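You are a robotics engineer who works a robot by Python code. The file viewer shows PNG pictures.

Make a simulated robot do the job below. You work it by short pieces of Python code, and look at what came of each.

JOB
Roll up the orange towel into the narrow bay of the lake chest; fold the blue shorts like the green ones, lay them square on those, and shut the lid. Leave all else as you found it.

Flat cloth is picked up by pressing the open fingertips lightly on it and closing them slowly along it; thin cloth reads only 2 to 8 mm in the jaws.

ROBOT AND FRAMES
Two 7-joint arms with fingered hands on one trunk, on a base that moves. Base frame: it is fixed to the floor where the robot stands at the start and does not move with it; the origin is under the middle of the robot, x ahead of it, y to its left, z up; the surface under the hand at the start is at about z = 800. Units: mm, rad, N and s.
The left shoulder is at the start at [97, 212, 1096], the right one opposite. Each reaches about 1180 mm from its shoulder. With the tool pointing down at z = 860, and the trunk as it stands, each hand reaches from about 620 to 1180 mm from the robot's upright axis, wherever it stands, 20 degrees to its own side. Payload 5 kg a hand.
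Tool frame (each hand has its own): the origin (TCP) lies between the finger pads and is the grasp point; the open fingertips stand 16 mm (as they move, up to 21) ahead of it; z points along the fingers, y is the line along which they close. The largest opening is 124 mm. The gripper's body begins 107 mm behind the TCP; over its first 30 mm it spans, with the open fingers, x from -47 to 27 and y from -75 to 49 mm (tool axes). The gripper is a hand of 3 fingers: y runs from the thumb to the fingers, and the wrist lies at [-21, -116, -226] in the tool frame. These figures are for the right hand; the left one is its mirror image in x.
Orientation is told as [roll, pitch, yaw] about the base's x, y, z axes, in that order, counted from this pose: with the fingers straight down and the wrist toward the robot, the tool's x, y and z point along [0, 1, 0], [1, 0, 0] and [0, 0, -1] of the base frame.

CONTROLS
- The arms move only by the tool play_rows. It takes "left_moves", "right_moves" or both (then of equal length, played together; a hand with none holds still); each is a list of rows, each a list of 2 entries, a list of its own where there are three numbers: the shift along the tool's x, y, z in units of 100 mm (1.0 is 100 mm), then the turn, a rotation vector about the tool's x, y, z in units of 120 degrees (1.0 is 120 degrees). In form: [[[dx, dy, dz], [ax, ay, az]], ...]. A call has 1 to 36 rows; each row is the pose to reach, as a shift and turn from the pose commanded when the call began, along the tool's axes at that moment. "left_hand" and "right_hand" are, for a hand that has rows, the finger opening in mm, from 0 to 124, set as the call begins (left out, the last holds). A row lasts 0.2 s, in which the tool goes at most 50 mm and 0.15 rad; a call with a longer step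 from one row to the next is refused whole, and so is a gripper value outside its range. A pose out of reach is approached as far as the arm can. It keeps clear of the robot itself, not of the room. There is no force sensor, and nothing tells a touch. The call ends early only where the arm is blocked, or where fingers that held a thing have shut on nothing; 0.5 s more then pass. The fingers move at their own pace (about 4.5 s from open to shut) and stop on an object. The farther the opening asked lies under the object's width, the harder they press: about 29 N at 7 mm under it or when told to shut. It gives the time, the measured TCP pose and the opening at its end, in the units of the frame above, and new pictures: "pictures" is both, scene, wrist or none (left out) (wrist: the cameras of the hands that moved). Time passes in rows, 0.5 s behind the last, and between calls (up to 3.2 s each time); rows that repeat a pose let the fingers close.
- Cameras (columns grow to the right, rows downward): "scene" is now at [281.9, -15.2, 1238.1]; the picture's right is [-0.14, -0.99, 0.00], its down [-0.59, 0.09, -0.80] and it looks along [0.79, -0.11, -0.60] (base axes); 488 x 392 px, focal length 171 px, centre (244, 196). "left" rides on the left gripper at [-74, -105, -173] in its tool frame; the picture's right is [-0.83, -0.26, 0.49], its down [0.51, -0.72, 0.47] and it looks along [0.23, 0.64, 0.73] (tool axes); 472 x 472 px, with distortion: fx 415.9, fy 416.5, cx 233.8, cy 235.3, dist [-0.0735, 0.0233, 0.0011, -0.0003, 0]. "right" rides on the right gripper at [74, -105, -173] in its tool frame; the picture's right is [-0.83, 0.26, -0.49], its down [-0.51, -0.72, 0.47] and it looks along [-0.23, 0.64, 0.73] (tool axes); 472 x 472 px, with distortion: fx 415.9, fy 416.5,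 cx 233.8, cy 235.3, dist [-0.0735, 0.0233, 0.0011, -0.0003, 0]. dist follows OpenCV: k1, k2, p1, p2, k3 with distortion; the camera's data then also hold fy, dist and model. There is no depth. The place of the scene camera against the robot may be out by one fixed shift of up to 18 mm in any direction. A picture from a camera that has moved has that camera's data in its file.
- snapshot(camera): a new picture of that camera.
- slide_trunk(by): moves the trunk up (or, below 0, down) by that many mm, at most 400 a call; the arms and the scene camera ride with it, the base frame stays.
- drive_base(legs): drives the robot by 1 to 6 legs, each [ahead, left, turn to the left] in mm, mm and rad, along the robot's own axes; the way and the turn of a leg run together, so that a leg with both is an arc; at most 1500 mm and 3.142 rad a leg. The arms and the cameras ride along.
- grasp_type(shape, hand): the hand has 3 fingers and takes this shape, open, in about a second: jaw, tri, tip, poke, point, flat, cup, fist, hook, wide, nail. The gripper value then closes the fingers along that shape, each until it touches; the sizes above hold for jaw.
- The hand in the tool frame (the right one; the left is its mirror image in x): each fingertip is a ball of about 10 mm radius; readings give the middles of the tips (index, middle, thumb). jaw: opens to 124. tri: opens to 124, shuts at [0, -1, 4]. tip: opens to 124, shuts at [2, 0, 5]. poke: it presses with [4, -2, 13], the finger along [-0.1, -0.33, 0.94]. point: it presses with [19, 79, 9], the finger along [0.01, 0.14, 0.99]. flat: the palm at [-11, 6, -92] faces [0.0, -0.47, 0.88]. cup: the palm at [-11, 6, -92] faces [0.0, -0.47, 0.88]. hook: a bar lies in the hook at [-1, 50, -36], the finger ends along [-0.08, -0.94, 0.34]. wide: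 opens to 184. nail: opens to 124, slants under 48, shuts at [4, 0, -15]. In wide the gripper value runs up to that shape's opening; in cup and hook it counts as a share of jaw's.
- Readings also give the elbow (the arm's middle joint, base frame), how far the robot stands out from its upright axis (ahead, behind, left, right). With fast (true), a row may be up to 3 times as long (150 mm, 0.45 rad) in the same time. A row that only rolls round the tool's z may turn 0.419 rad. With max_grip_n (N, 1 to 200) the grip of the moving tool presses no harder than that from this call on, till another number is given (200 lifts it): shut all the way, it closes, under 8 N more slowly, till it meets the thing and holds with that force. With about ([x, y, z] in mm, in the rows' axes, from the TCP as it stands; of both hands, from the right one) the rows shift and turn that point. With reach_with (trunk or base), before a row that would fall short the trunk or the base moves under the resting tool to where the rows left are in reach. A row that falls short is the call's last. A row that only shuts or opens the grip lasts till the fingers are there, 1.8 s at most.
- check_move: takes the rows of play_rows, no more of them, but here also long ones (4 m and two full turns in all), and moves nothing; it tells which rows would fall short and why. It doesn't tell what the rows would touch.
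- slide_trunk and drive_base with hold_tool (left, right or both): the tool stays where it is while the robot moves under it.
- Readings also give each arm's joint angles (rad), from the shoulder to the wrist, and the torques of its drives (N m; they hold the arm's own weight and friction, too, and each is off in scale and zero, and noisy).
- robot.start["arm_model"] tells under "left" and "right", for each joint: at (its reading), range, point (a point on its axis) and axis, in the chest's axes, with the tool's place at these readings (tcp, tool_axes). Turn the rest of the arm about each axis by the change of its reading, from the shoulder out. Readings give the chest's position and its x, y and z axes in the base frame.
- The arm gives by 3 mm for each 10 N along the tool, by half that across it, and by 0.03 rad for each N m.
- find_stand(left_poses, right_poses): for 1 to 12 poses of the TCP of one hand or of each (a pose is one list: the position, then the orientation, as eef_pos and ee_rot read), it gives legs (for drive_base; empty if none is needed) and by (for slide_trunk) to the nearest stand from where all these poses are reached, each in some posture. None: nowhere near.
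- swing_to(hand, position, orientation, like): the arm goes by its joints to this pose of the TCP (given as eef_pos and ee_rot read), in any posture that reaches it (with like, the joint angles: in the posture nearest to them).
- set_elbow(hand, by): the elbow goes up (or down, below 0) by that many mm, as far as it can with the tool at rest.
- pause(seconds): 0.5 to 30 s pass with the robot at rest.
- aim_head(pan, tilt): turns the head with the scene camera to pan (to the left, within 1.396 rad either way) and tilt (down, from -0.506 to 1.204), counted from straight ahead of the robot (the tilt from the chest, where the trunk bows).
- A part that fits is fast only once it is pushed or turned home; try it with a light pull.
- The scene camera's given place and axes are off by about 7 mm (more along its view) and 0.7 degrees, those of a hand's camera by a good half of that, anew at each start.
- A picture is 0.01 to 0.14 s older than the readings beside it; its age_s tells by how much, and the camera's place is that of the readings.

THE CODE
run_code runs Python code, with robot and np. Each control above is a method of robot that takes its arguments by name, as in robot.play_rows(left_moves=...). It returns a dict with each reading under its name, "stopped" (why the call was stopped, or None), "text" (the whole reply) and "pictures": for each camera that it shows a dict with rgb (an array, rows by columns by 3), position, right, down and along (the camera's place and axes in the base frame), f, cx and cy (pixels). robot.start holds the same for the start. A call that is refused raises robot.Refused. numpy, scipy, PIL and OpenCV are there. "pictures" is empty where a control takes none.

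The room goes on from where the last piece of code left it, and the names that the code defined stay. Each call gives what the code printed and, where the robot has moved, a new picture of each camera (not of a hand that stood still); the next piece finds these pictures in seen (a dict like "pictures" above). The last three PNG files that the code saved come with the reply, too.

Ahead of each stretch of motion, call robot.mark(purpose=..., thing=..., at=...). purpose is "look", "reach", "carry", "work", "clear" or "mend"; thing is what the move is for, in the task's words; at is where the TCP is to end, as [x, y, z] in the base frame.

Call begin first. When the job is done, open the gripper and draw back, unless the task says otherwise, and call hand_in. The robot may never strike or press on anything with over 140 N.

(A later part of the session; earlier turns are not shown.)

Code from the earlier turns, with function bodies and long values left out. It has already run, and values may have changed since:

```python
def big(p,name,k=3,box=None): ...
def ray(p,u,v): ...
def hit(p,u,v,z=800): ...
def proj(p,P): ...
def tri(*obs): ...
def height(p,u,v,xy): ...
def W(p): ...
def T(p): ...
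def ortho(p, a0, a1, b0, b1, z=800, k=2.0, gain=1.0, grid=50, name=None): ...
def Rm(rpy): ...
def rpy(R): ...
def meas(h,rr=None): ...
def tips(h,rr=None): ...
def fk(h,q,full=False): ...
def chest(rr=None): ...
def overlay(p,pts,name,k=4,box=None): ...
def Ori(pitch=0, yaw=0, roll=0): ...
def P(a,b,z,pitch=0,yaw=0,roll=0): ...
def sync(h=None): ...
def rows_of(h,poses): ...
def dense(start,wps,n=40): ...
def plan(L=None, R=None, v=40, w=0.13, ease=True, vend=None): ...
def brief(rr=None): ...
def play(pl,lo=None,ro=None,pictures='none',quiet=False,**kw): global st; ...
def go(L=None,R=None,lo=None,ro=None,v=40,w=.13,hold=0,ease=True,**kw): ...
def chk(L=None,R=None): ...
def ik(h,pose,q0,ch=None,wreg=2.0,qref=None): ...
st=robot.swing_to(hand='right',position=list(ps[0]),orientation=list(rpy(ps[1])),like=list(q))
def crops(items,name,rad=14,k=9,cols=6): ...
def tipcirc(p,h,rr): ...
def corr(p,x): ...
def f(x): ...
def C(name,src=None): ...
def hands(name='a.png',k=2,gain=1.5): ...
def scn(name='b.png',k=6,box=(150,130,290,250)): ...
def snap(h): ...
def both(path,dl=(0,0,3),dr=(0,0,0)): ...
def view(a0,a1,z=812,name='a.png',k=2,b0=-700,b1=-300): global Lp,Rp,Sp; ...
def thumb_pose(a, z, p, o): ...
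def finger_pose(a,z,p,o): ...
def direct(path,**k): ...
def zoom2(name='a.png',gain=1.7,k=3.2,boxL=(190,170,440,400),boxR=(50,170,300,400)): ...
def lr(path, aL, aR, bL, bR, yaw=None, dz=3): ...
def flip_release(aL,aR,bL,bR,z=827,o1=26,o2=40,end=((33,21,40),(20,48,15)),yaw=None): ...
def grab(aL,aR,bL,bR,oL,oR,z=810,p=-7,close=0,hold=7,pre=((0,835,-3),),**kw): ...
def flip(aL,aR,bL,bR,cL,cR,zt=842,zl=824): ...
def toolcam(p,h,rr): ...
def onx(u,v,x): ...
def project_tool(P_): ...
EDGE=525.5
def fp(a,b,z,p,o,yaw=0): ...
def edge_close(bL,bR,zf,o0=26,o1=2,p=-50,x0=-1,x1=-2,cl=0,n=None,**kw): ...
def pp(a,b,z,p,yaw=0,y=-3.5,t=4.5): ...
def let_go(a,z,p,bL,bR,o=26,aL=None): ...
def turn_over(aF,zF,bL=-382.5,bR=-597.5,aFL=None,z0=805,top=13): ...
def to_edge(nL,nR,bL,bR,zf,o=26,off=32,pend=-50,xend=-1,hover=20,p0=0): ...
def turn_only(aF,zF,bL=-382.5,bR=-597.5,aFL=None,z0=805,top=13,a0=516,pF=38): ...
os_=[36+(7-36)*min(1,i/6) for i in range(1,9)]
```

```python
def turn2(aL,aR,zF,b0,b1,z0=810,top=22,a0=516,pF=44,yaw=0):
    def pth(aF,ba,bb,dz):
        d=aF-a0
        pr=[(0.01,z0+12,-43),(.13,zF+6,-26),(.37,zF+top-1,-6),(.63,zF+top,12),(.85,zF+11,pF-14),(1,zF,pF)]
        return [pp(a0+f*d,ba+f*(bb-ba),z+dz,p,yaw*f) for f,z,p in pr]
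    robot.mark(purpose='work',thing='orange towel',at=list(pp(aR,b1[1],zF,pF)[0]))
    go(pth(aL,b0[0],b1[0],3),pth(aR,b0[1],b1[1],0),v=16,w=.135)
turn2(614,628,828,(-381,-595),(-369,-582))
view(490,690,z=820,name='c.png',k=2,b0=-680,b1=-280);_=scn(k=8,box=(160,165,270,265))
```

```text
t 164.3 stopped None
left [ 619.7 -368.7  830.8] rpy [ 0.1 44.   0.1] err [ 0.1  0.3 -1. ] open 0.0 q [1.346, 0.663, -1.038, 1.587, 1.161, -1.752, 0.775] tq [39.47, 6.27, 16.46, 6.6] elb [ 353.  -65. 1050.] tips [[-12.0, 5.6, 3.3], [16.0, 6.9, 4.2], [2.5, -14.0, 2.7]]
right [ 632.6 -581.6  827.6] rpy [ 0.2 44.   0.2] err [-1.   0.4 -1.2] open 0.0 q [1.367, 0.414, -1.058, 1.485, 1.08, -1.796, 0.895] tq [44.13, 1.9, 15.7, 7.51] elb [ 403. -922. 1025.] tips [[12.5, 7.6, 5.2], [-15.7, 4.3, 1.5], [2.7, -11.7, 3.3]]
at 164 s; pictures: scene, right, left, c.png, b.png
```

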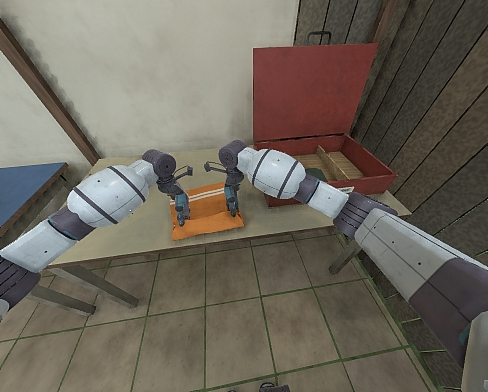

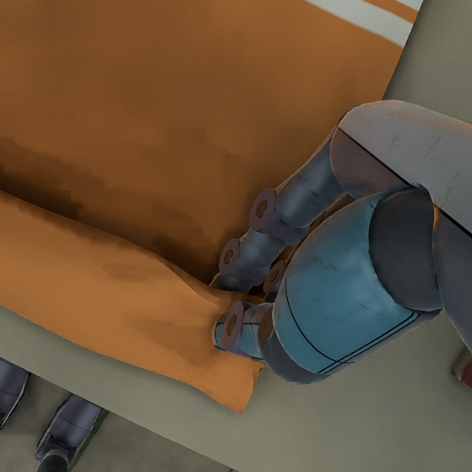

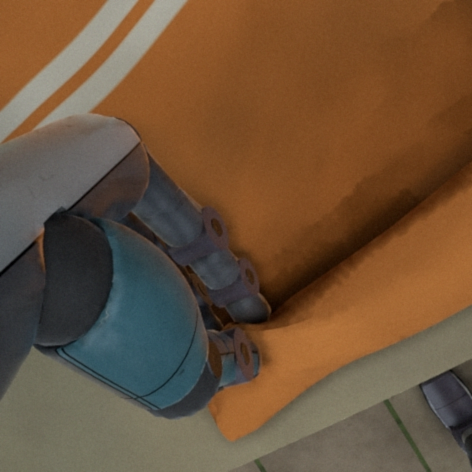

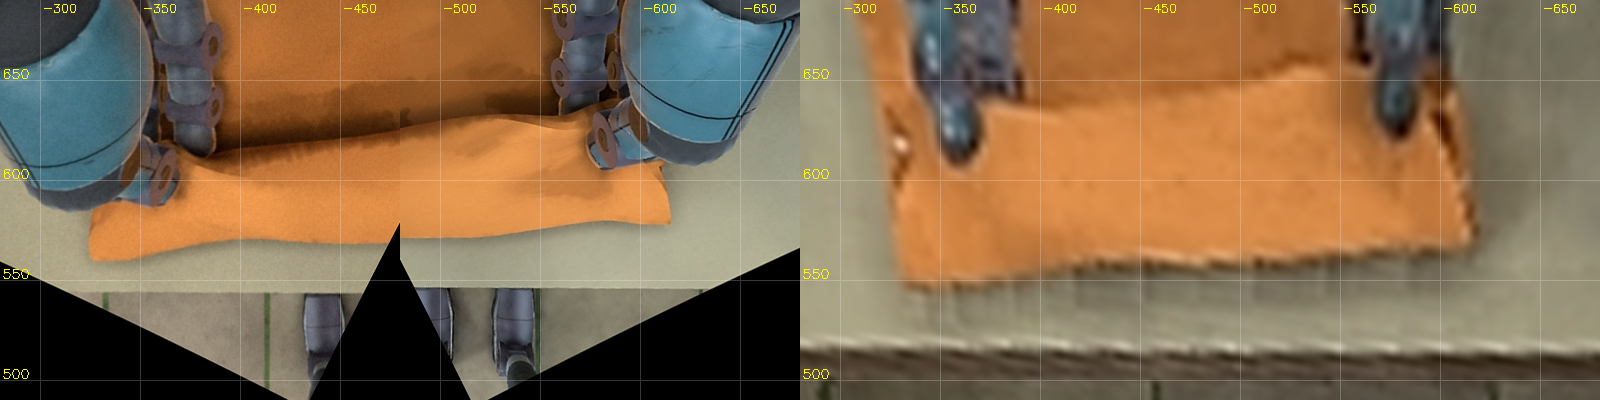

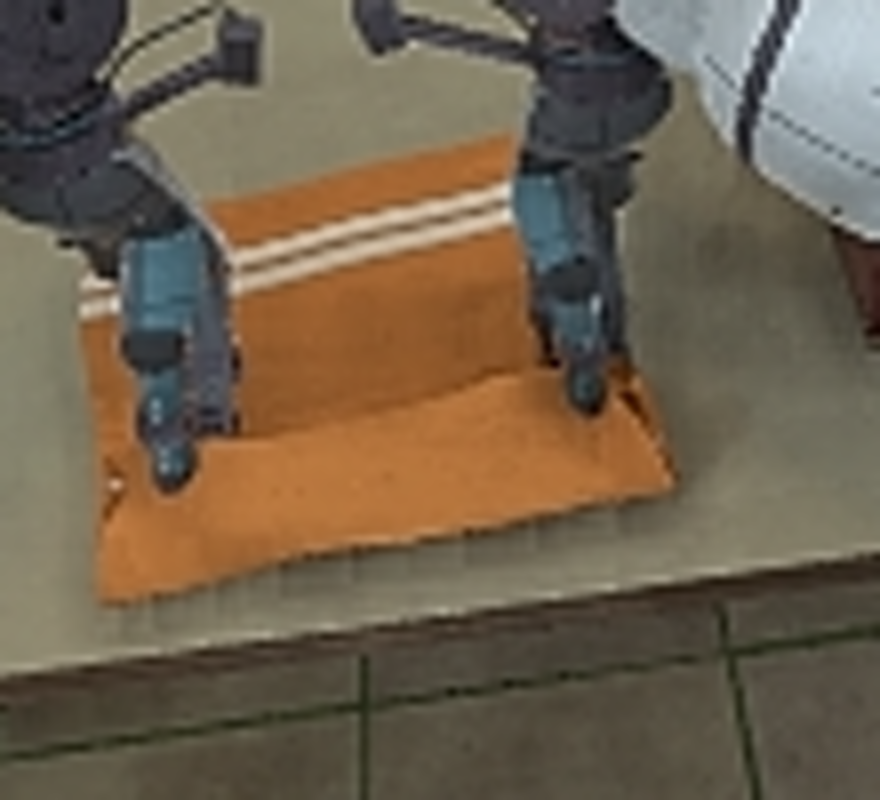

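```python
go([pp(620,-368,829,45)],[pp(633,-581,826,45)],v=8,quiet=True)
let_go(633,827,45,-367,-580,aL=620,o=32)
view(490,900,z=820,name='c.png',k=2,b0=-660,b1=-260);_=scn(k=8,box=(160,165,270,265))
```

```text
t 167.4 stopped None
left [ 646.5 -367.2  873.4] rpy [ 0.  15.  -0.2] err [-0.  -0.2 -0. ] open 31.3 q [1.3, 0.808, -1.014, 1.918, 0.836, -1.503, 0.922] tq [35.22, 8.65, 17.47, 5.07] elb [ 309.  -11. 1063.] tips [[-7.1, 26.0, 5.0], [16.5, 26.4, 4.9], [0.5, -27.4, 3.7]]
right [ 658.5 -580.3  869.5] rpy [-0.3 14.8  0.1] err [-1.1 -0.3 -0.9] open 33.8 q [1.361, 0.532, -1.096, 1.826, 0.726, -1.62, 1.052] tq [40.43, 2.03, 16.44, 5.72] elb [ 383. -975. 1033.] tips [[9.1, 25.7, 4.9], [-16.1, 26.2, 4.4], [-0.2, -27.5, 3.4]]
at 167 s; pictures: scene, right, left, c.png, b.png
```

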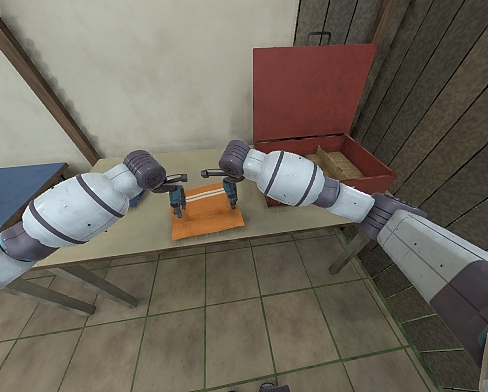

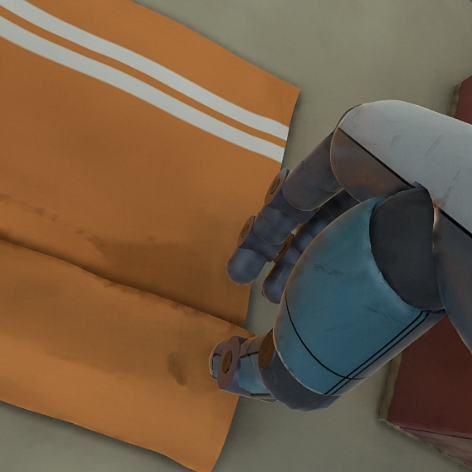

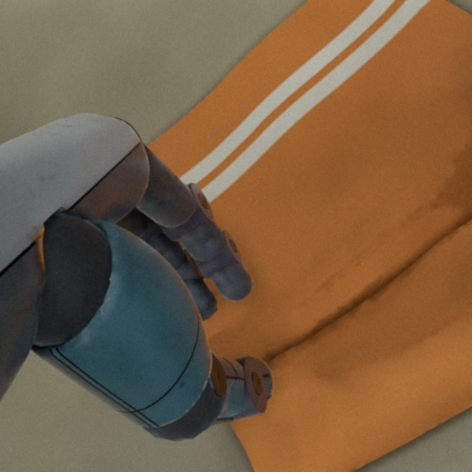

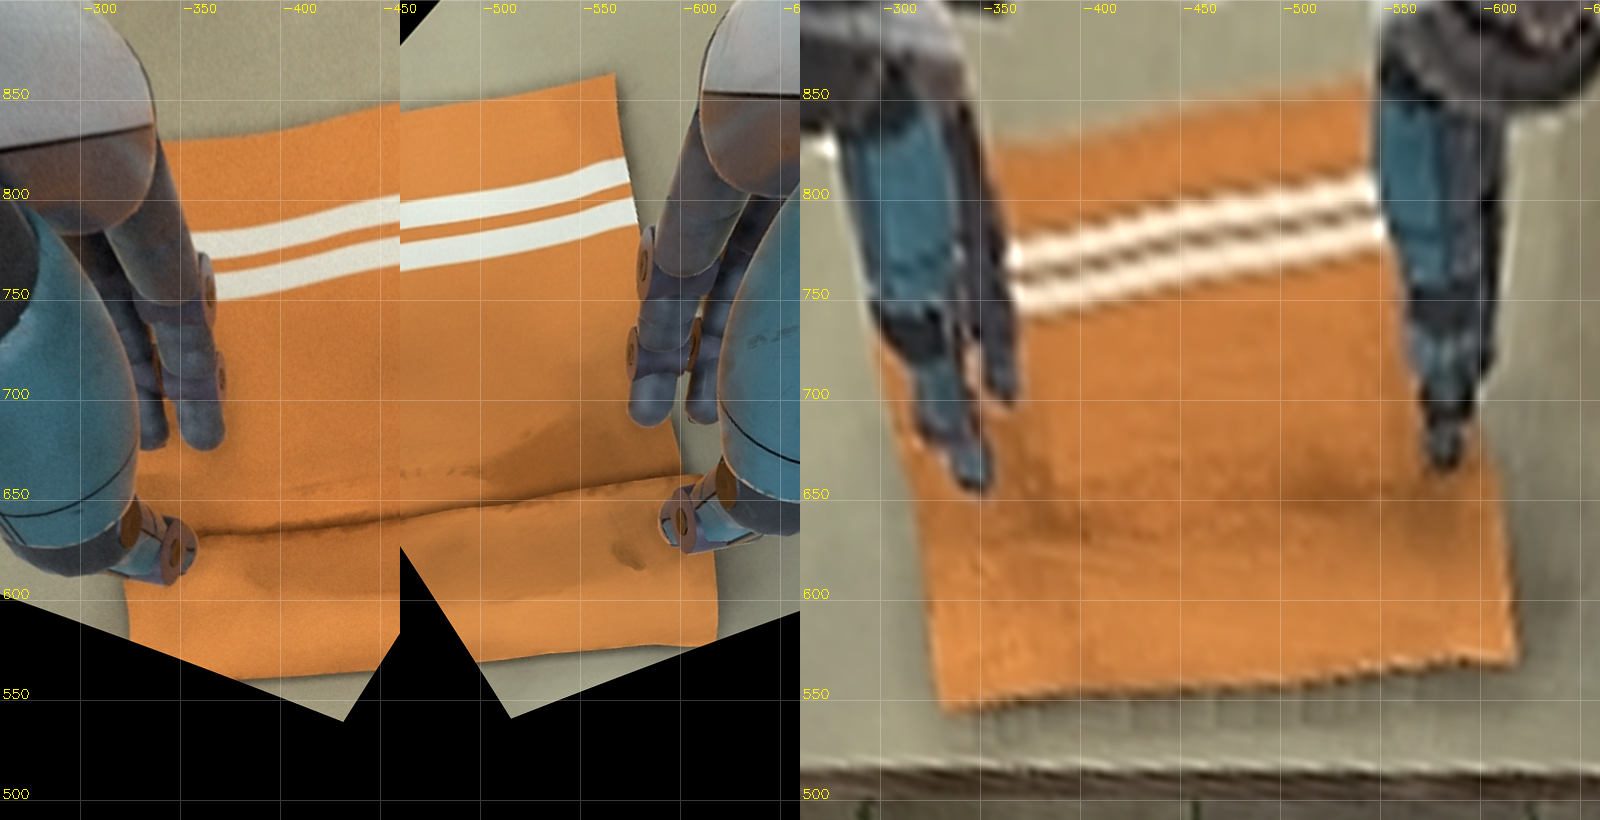

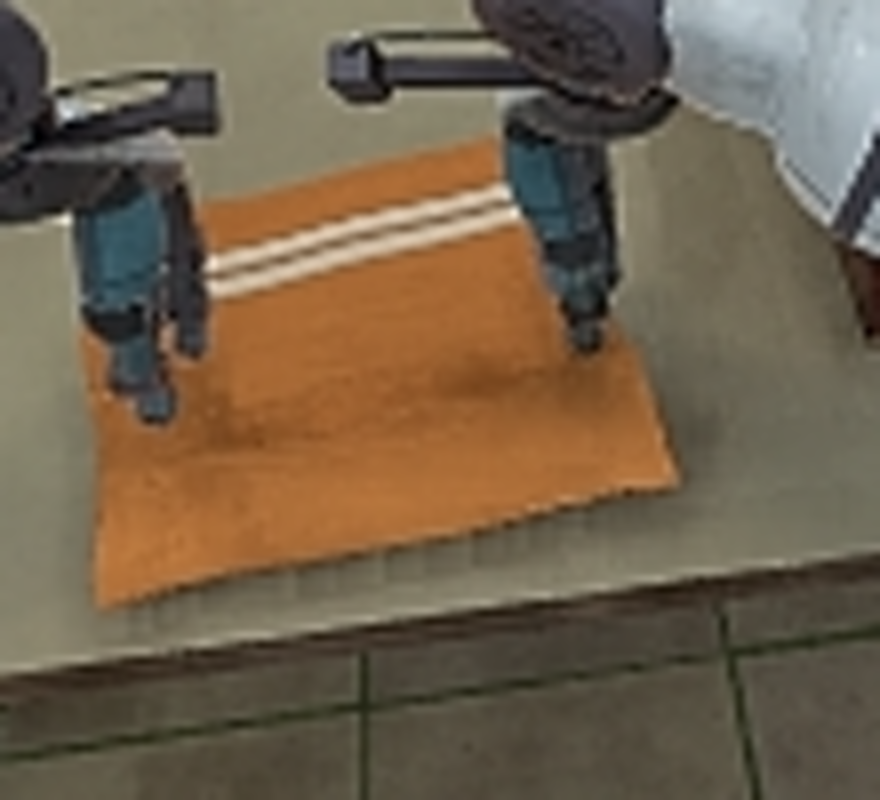

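```python
to_edge(560,579,-364,-578,814.3,off=46,o=42,hover=30,xend=1)
view(470,900,z=812,name='c.png',k=2,b0=-670,b1=-270);zoom2(gain=1.6,boxL=(170,200,420,430),boxR=(60,200,310,430))
```

```text
t 171.0 stopped None
left [ 503.1 -364.4  799. ] rpy [ -0.1 -50.5  -0.3] err [ 0.  -0.4  1.9] open 40.8 q [0.585, 0.988, -1.178, 2.206, -1.119, -1.192, 1.815] tq [10.46, 17.23, 6.09, 9.69] elb [ 86.  45. 990.] tips [[-7.6, 30.9, 5.4], [15.5, 31.6, 4.3], [-0.1, -32.6, 4.0]]
right [ 501.4 -578.1  795.6] rpy [ -0.  -50.    0.5] err [-1.6 -0.1  1.5] open 42.7 q [0.913, 0.688, -1.569, 2.138, -1.026, -1.501, 1.67] tq [17.9, 7.48, 7.52, 9.67] elb [  213. -1036.   929.] tips [[8.1, 30.2, 4.1], [-15.8, 30.3, 4.3], [-0.5, -32.7, 3.1]]
at 171 s; pictures: scene, right, left, c.png, a.png
```

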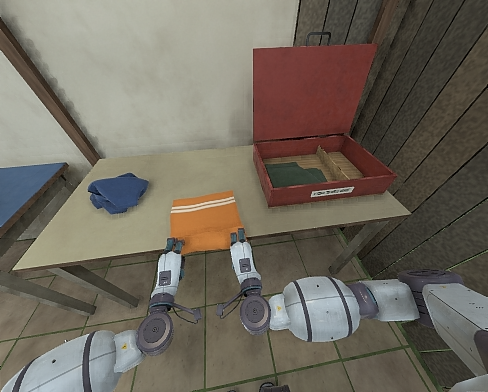

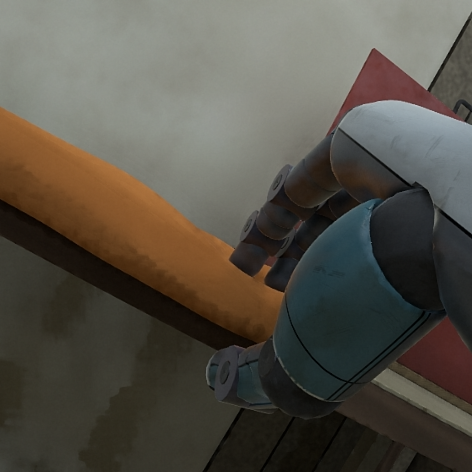

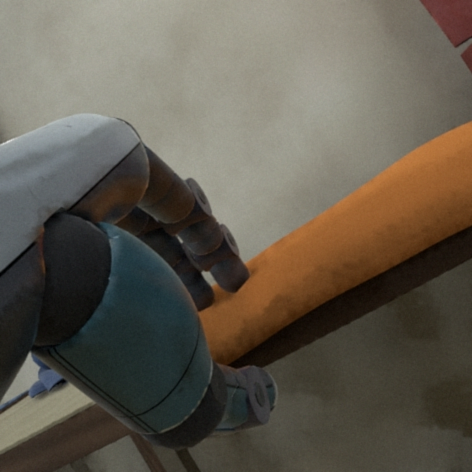

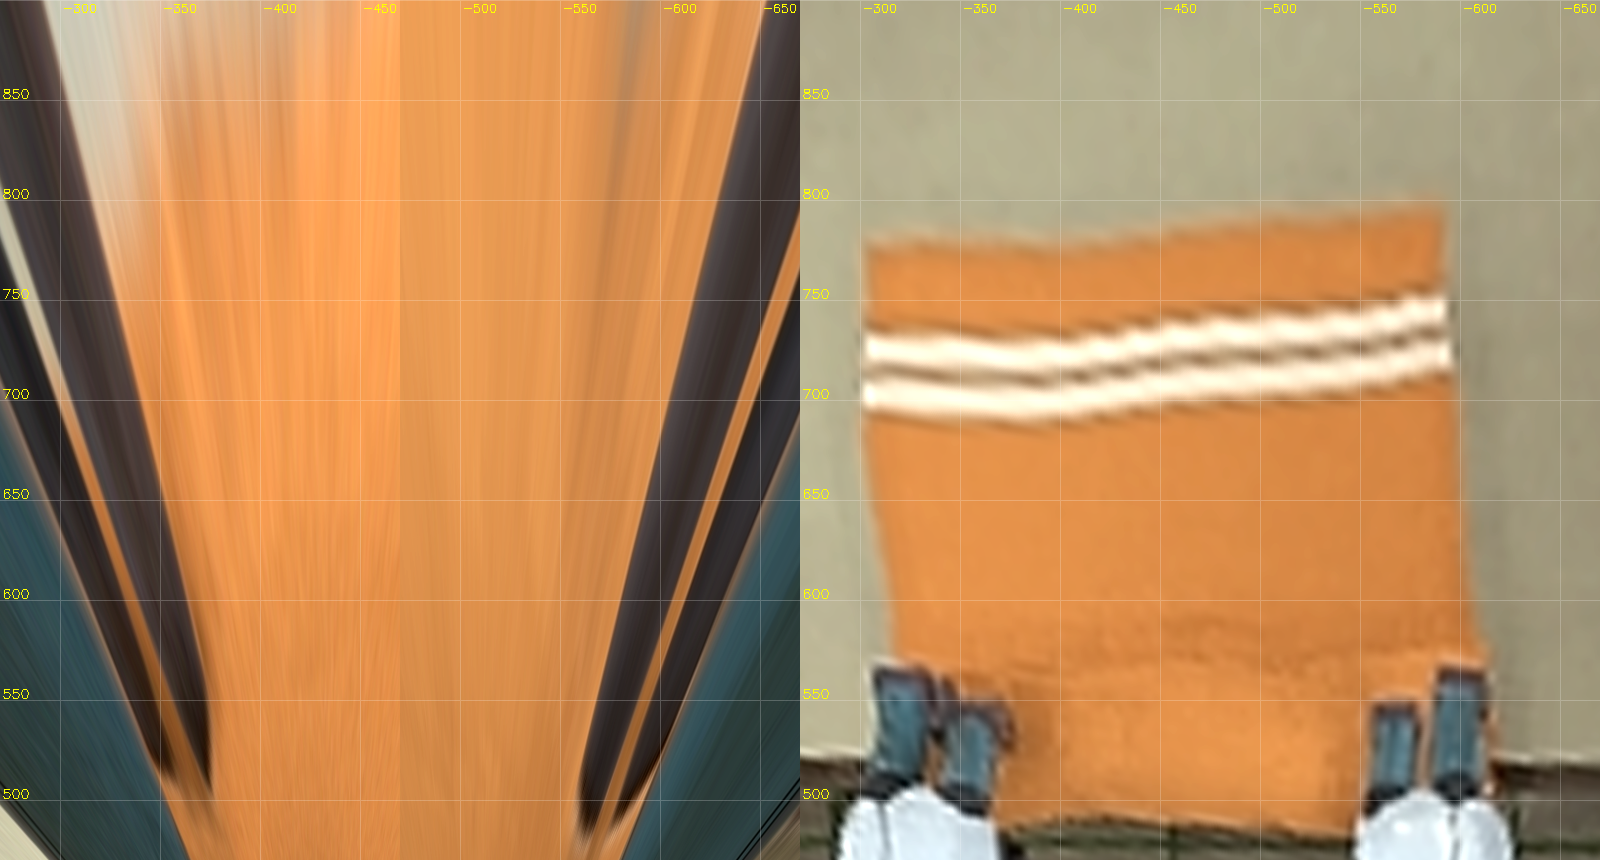

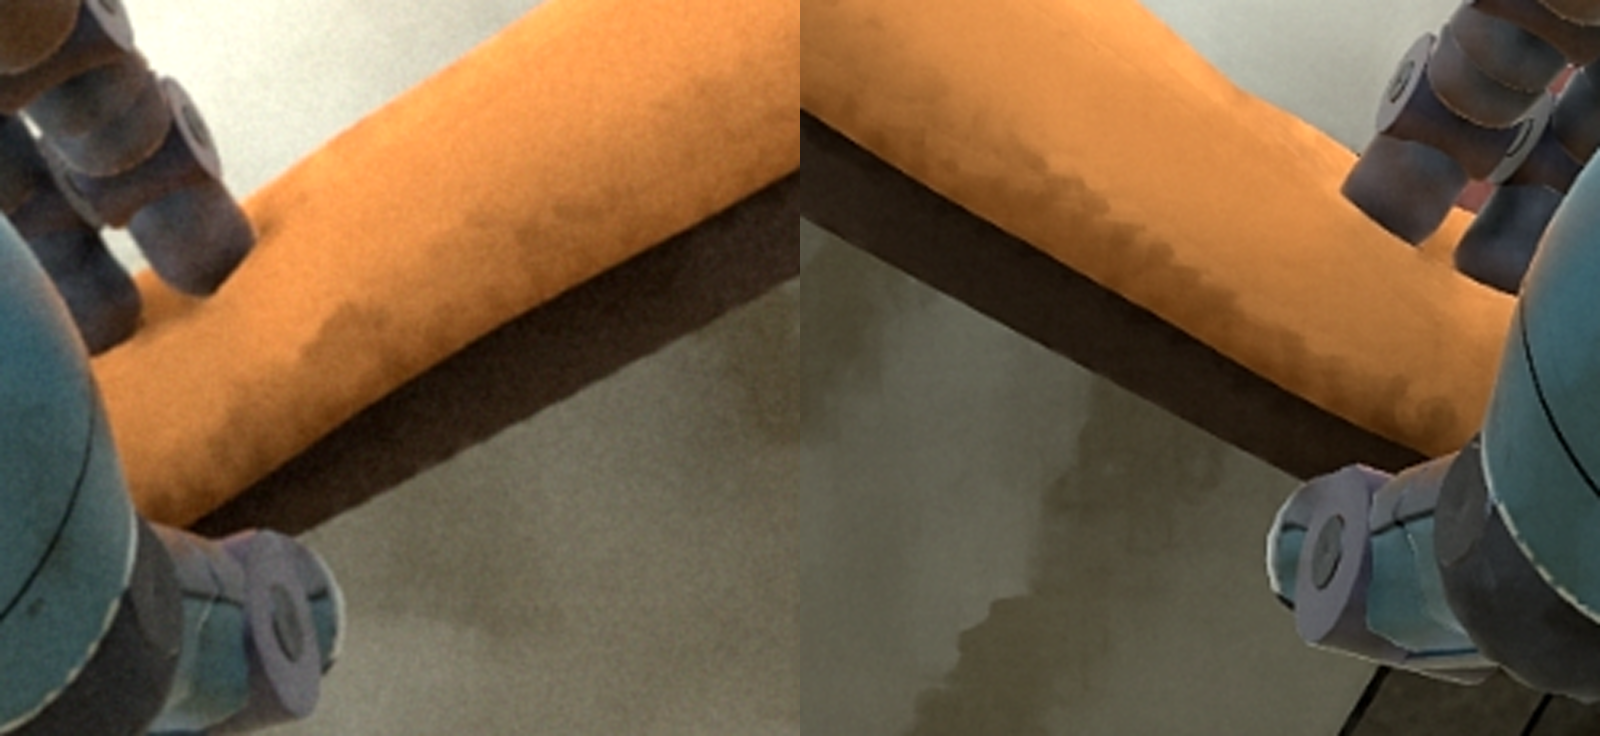

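```python
edge_close(-364,-578,815.5,o0=42,o1=8,x0=1,x1=0)
ok=min(st['left_opening'],st['right_opening'])>2.5
zoom2(gain=1.6) if False else None
if ok:
    turn2(609,622,830,(-364,-578),(-358,-572),z0=812,top=22,pF=46)
view(490,690,z=820,name='c.png',k=2,b0=-670,b1=-270);_=scn(k=8,box=(160,165,270,265))
```

```text
t 173.5 stopped None
left [ 512.7 -364.3  810.6] rpy [ -0.2 -50.1  -0.2] err [-0.3 -0.3 -0.8] open 19.2 q [0.616, 0.995, -1.175, 2.225, -1.072, -1.19, 1.789] tq [15.6, 18.32, 10.28, 11.64] elb [ 95.  47. 993.] tips [[-8.9, 29.0, 5.9], [15.5, 31.6, 4.3], [0.2, -10.0, 3.6]]
right [ 510.3 -576.9  809.6] rpy [  0.2 -49.8   0.2] err [-2.7  1.1  1.2] open 6.5 q [0.939, 0.689, -1.559, 2.162, -0.993, -1.503, 1.651] tq [19.9, 9.64, 9.16, 9.03] elb [  221. -1037.   933.] tips [[2.9, 11.6, 5.4], [-14.8, 12.4, 3.7], [-1.9, -13.3, 2.9]]
t 176.8 stopped None
left [ 616.3 -358.3  833.9] rpy [ 0.  46.   0.1] err [ 1.6 -0.3  0.3] open 12.4 q [1.351, 0.675, -1.042, 1.573, 1.192, -1.768, 0.759] tq [38.0, 6.77, 15.79, 5.94] elb [ 351.  -61. 1054.] tips [[-9.5, 22.3, 4.4], [15.6, 23.0, 3.7], [-0.6, -2.5, 2.7]]
right [ 627.  -571.2  830.1] rpy [-0.3 46.4 -0.2] err [-0.7  0.8 -0.5] open 0.0 q [1.382, 0.393, -1.077, 1.461, 1.115, -1.813, 0.911] tq [44.18, 1.71, 15.02, 6.88] elb [ 409. -914. 1028.] tips [[9.0, 7.6, 5.0], [-15.7, 9.3, 2.4], [1.1, -14.6, 3.6]]
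at 178 s; pictures: scene, right, left, c.png, b.png
```

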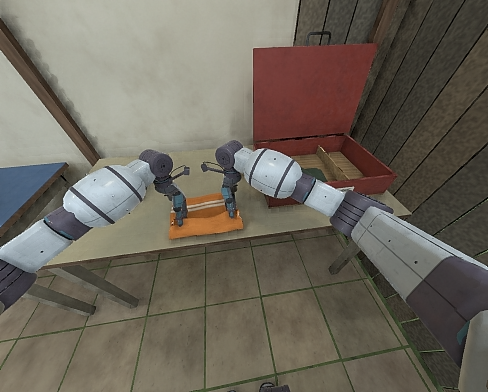

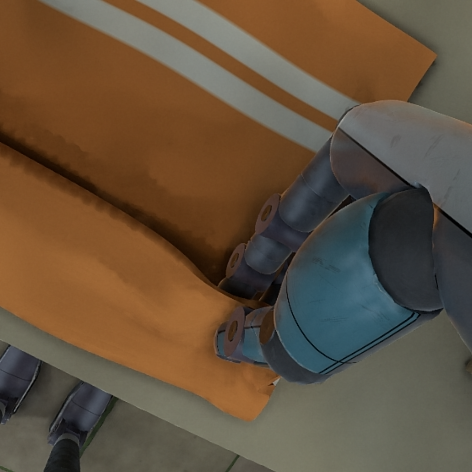

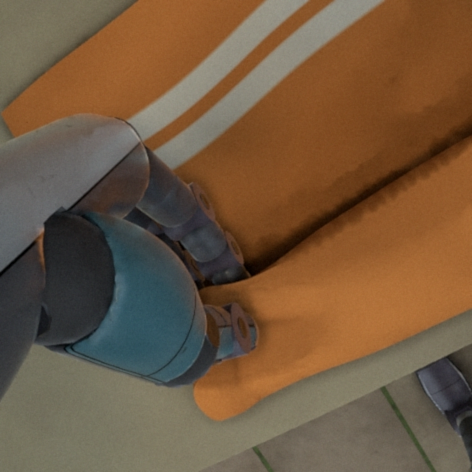

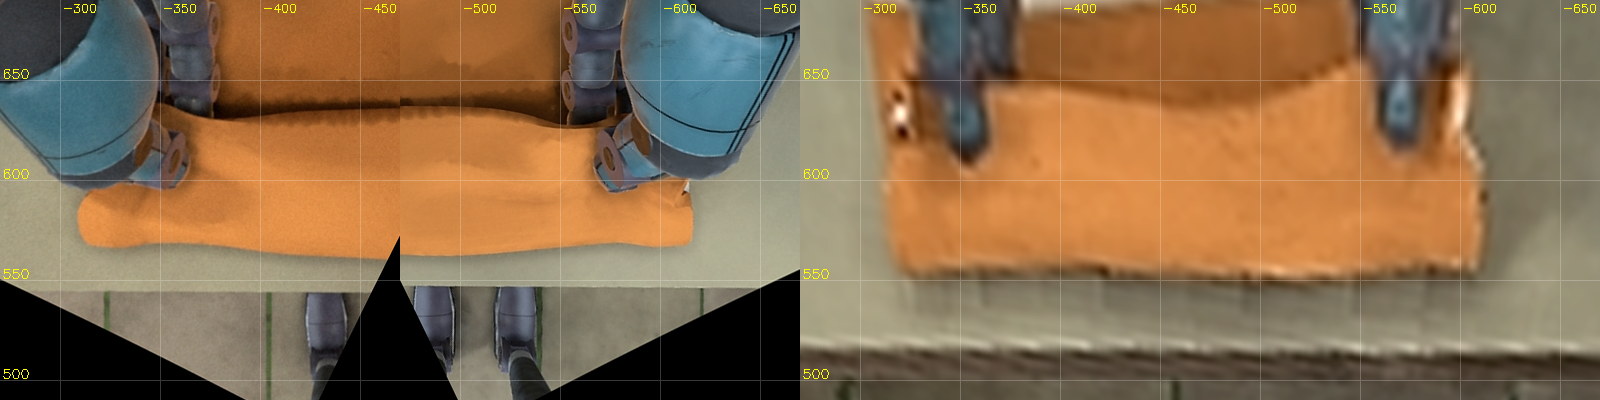

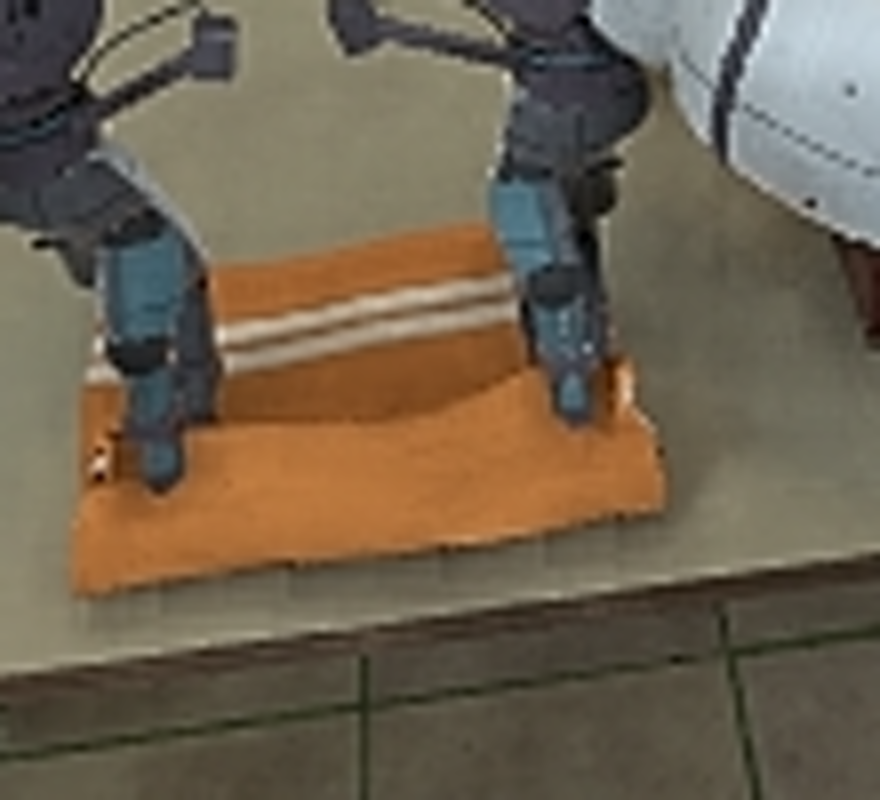

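```python
let_go(624,831,46,-357,-571,aL=611,o=34)
view(490,850,z=822,name='c.png',k=2,b0=-660,b1=-260);_=scn(k=8,box=(160,165,270,265))
```

```text
t 180.5 stopped None
left [ 637.5 -357.2  877.5] rpy [-0.  15.9 -0.1] err [-0.1 -0.2  0.1] open 35.6 q [1.286, 0.829, -0.993, 1.937, 0.855, -1.518, 0.913] tq [34.52, 9.22, 17.1, 6.26] elb [ 301.   -3. 1065.] tips [[-8.0, 26.9, 4.7], [15.4, 26.6, 4.5], [0.1, -27.4, 2.6]]
right [ 649.6 -570.8  874.2] rpy [ 0.  16.   0.2] err [-1.   0.2 -0.2] open 35.4 q [1.365, 0.52, -1.1, 1.836, 0.745, -1.642, 1.07] tq [40.12, 2.0, 16.31, 5.84] elb [ 386. -970. 1035.] tips [[7.2, 27.0, 5.3], [-15.4, 26.5, 5.4], [0.0, -28.8, 2.9]]
at 181 s; pictures: scene, right, left, c.png, b.png
```

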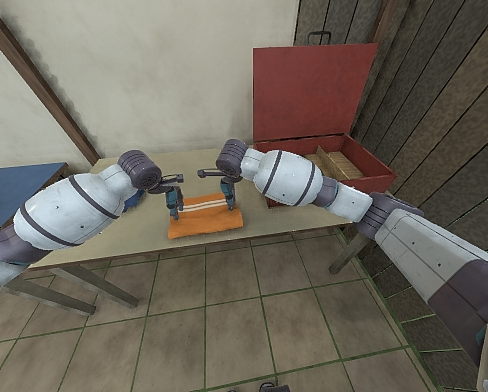

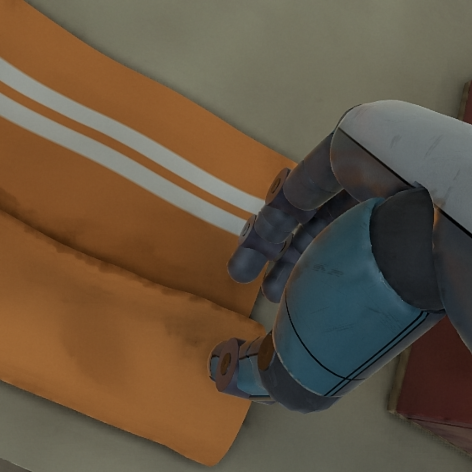

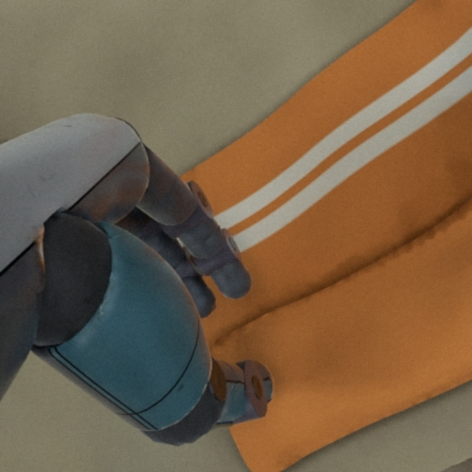

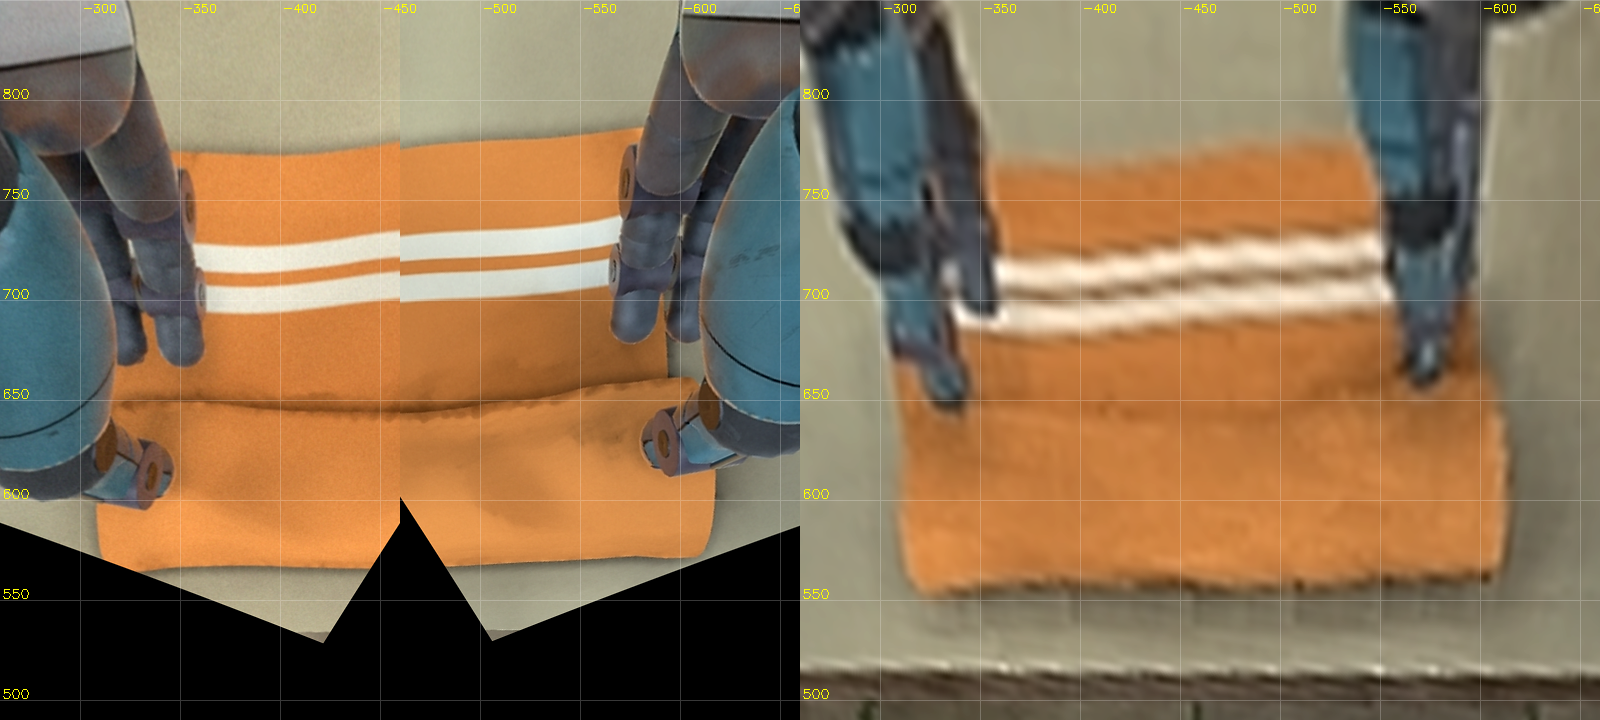

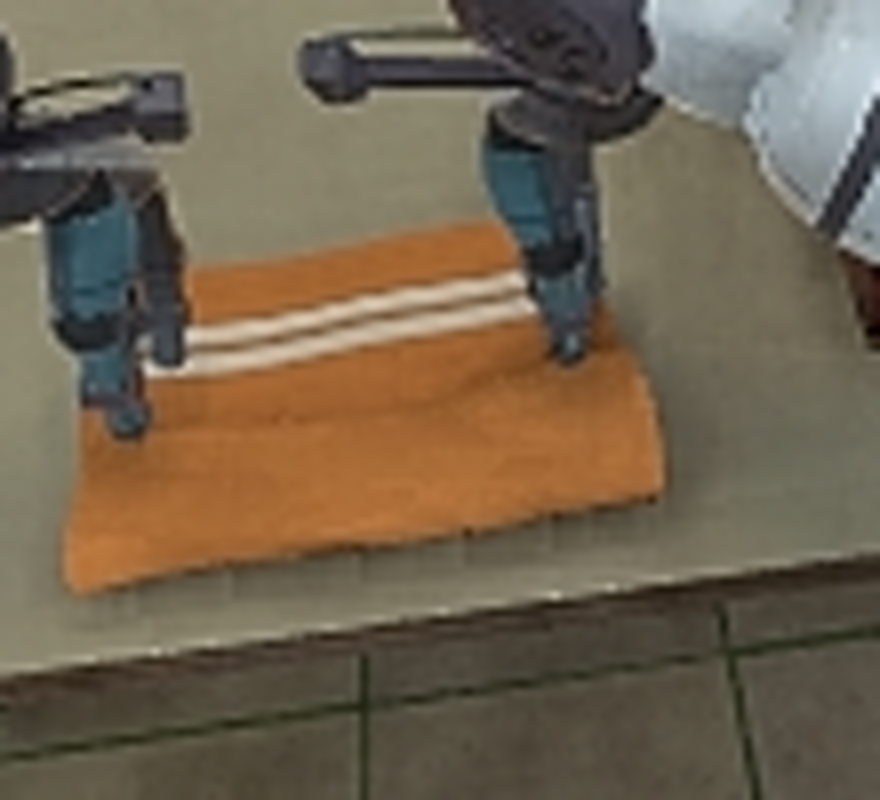

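```python
to_edge(565,571,-354,-568,816,off=48,o=44,hover=32,xend=0.5)
view(470,750,z=815,name='c.png',k=2,b0=-660,b1=-260);zoom2(gain=1.6,boxL=(170,200,420,430),boxR=(60,200,310,430))
```

```text
t 184.2 stopped None
left [ 501.6 -354.1  801.7] rpy [  0.1 -50.6  -0.3] err [-0.3 -0.1  3.6] open 44.3 q [0.567, 1.009, -1.159, 2.213, -1.121, -1.183, 1.826] tq [10.59, 18.93, 6.26, 9.6] elb [ 81.  51. 997.] tips [[-9.4, 30.7, 5.3], [15.9, 30.8, 4.5], [-0.5, -33.0, 3.7]]
right [ 500.4 -568.2  796.5] rpy [ -0.3 -50.1   0.3] err [-1.5 -0.2  1.4] open 44.0 q [0.946, 0.661, -1.606, 2.133, -1.016, -1.543, 1.667] tq [20.23, 6.28, 8.71, 10.84] elb [  227. -1025.   928.] tips [[9.5, 31.1, 5.0], [-14.7, 31.3, 5.3], [-0.3, -33.1, 3.1]]
at 184 s; pictures: scene, right, left, c.png, a.png
```

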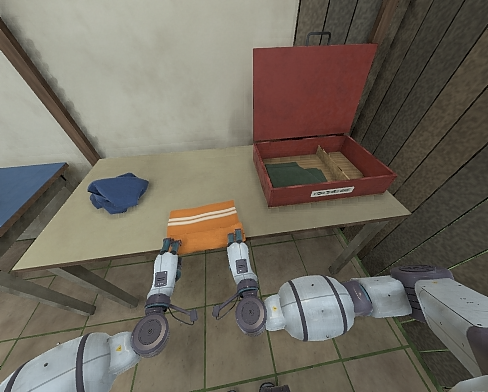

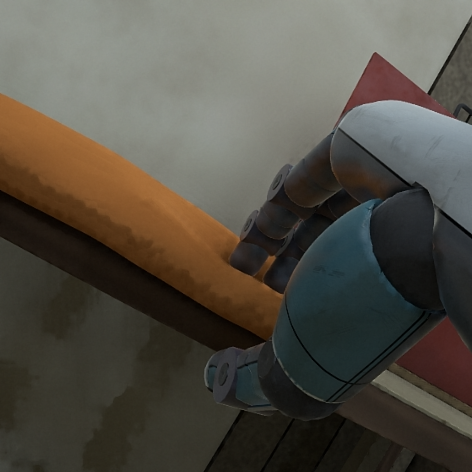

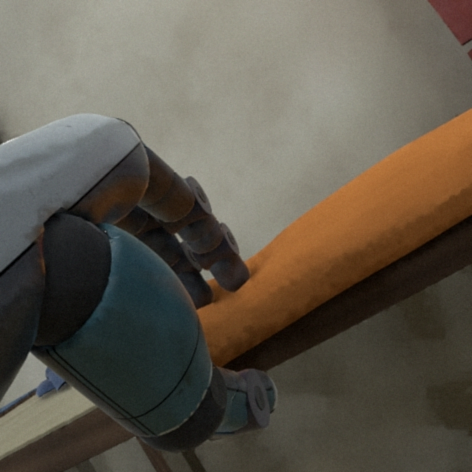

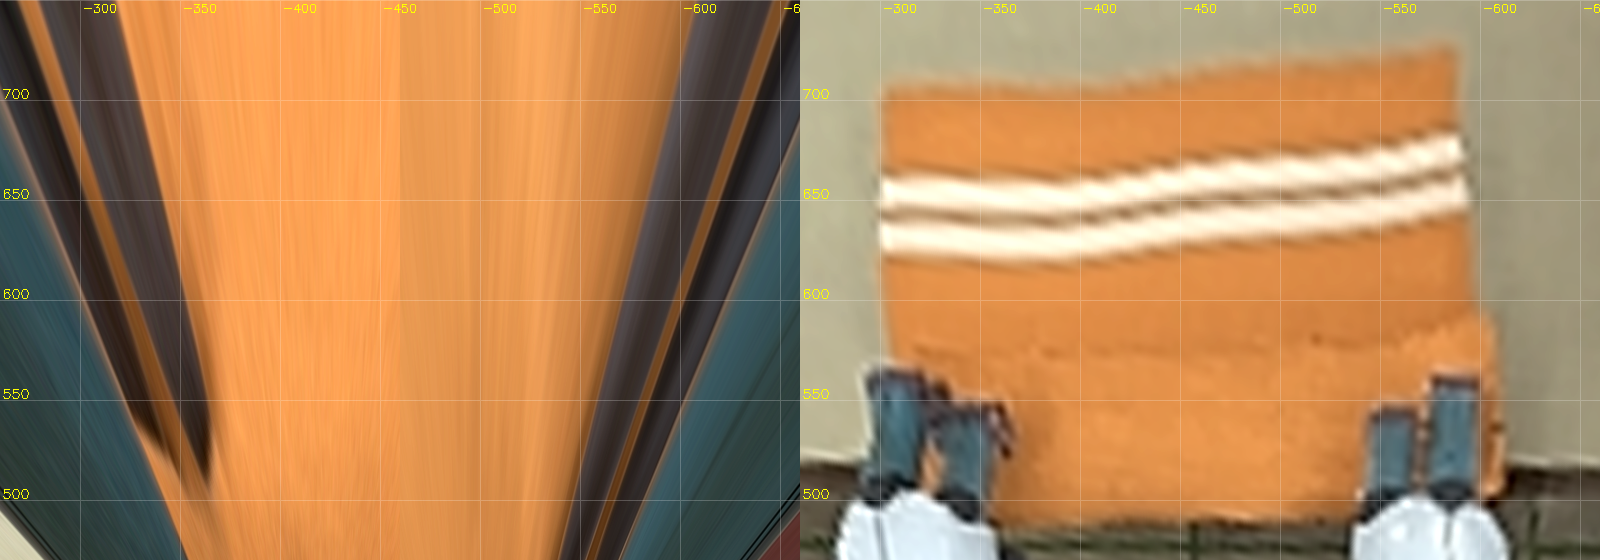

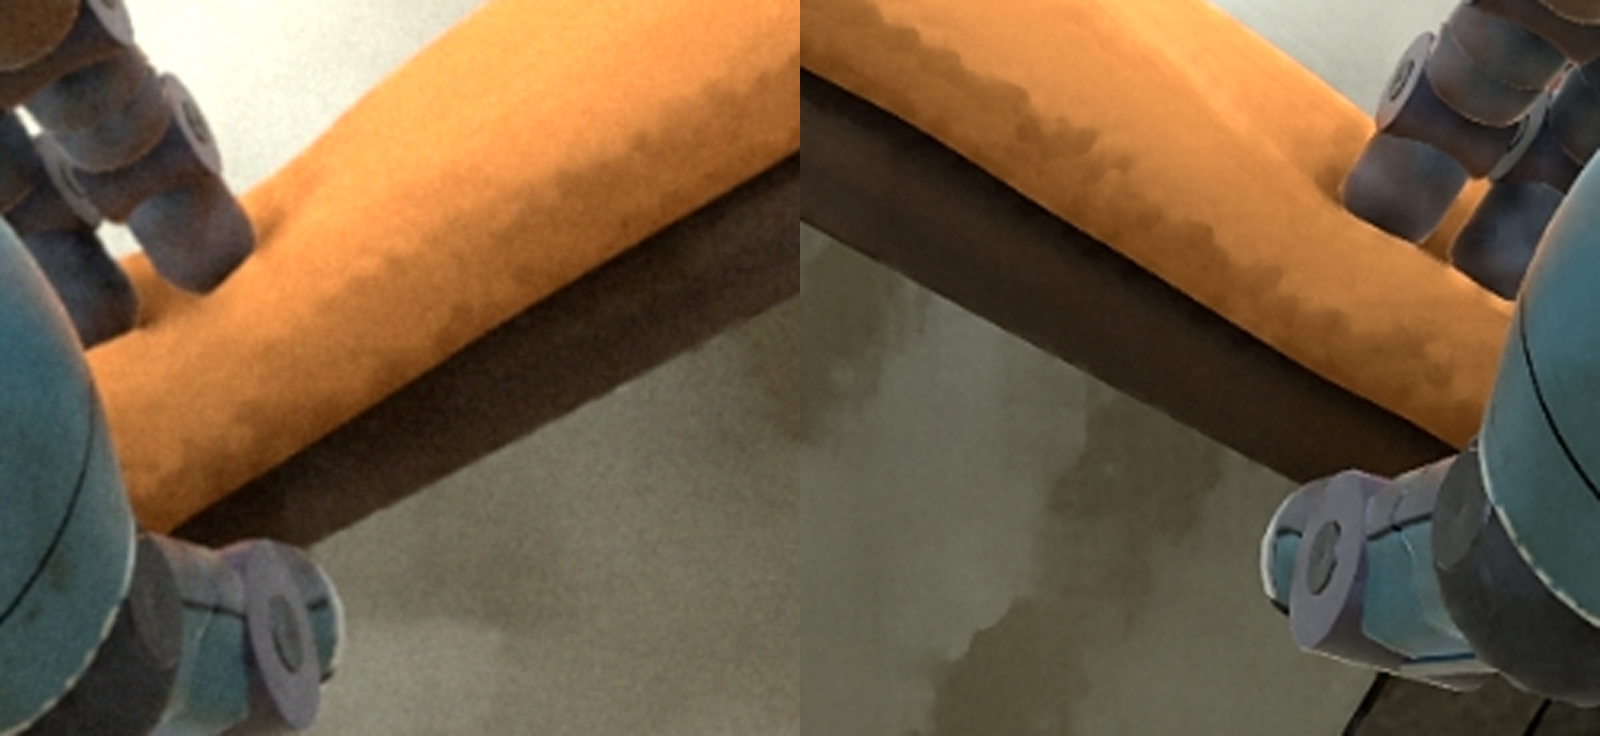

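```python
n=8;os_=[44+(9-44)*min(1,i/n) for i in range(1,n+3)]
play(dict(left=[fp(EDGE,-354,823,-50,o) for o in os_],right=[fp(EDGE,-568,817.5,-50,o) for o in os_]),lo=0,ro=0)
if min(st['left_opening'],st['right_opening'])>2.5:
    turn2(622,633,832,(-354,-568),(-349,-563),z0=814,top=24,pF=46)
view(490,750,z=822,name='c.png',k=2,b0=-660,b1=-260);_=scn(k=8,box=(160,165,270,265))
```

```text
t 186.7 stopped None
left [ 511.  -354.5  816.6] rpy [ -0.1 -50.1  -0.1] err [-1.7 -0.5  1.1] open 18.1 q [0.583, 1.014, -1.138, 2.238, -1.072, -1.175, 1.792] tq [14.77, 19.13, 9.98, 11.04] elb [  85.   53. 1000.] tips [[-9.2, 17.5, 5.7], [14.8, 31.9, 3.8], [-0.7, -13.8, 3.9]]
right [ 510.1 -567.5  811.8] rpy [ -0.2 -50.    0.2] err [-2.6  0.5  1.8] open 1.9 q [0.97, 0.665, -1.595, 2.154, -0.983, -1.541, 1.648] tq [21.12, 7.8, 9.27, 9.34] elb [  235. -1027.   934.] tips [[5.9, 9.4, 5.1], [-15.6, 9.1, 4.7], [-1.1, -14.3, 3.5]]
at 187 s; pictures: scene, right, left, c.png, b.png
```

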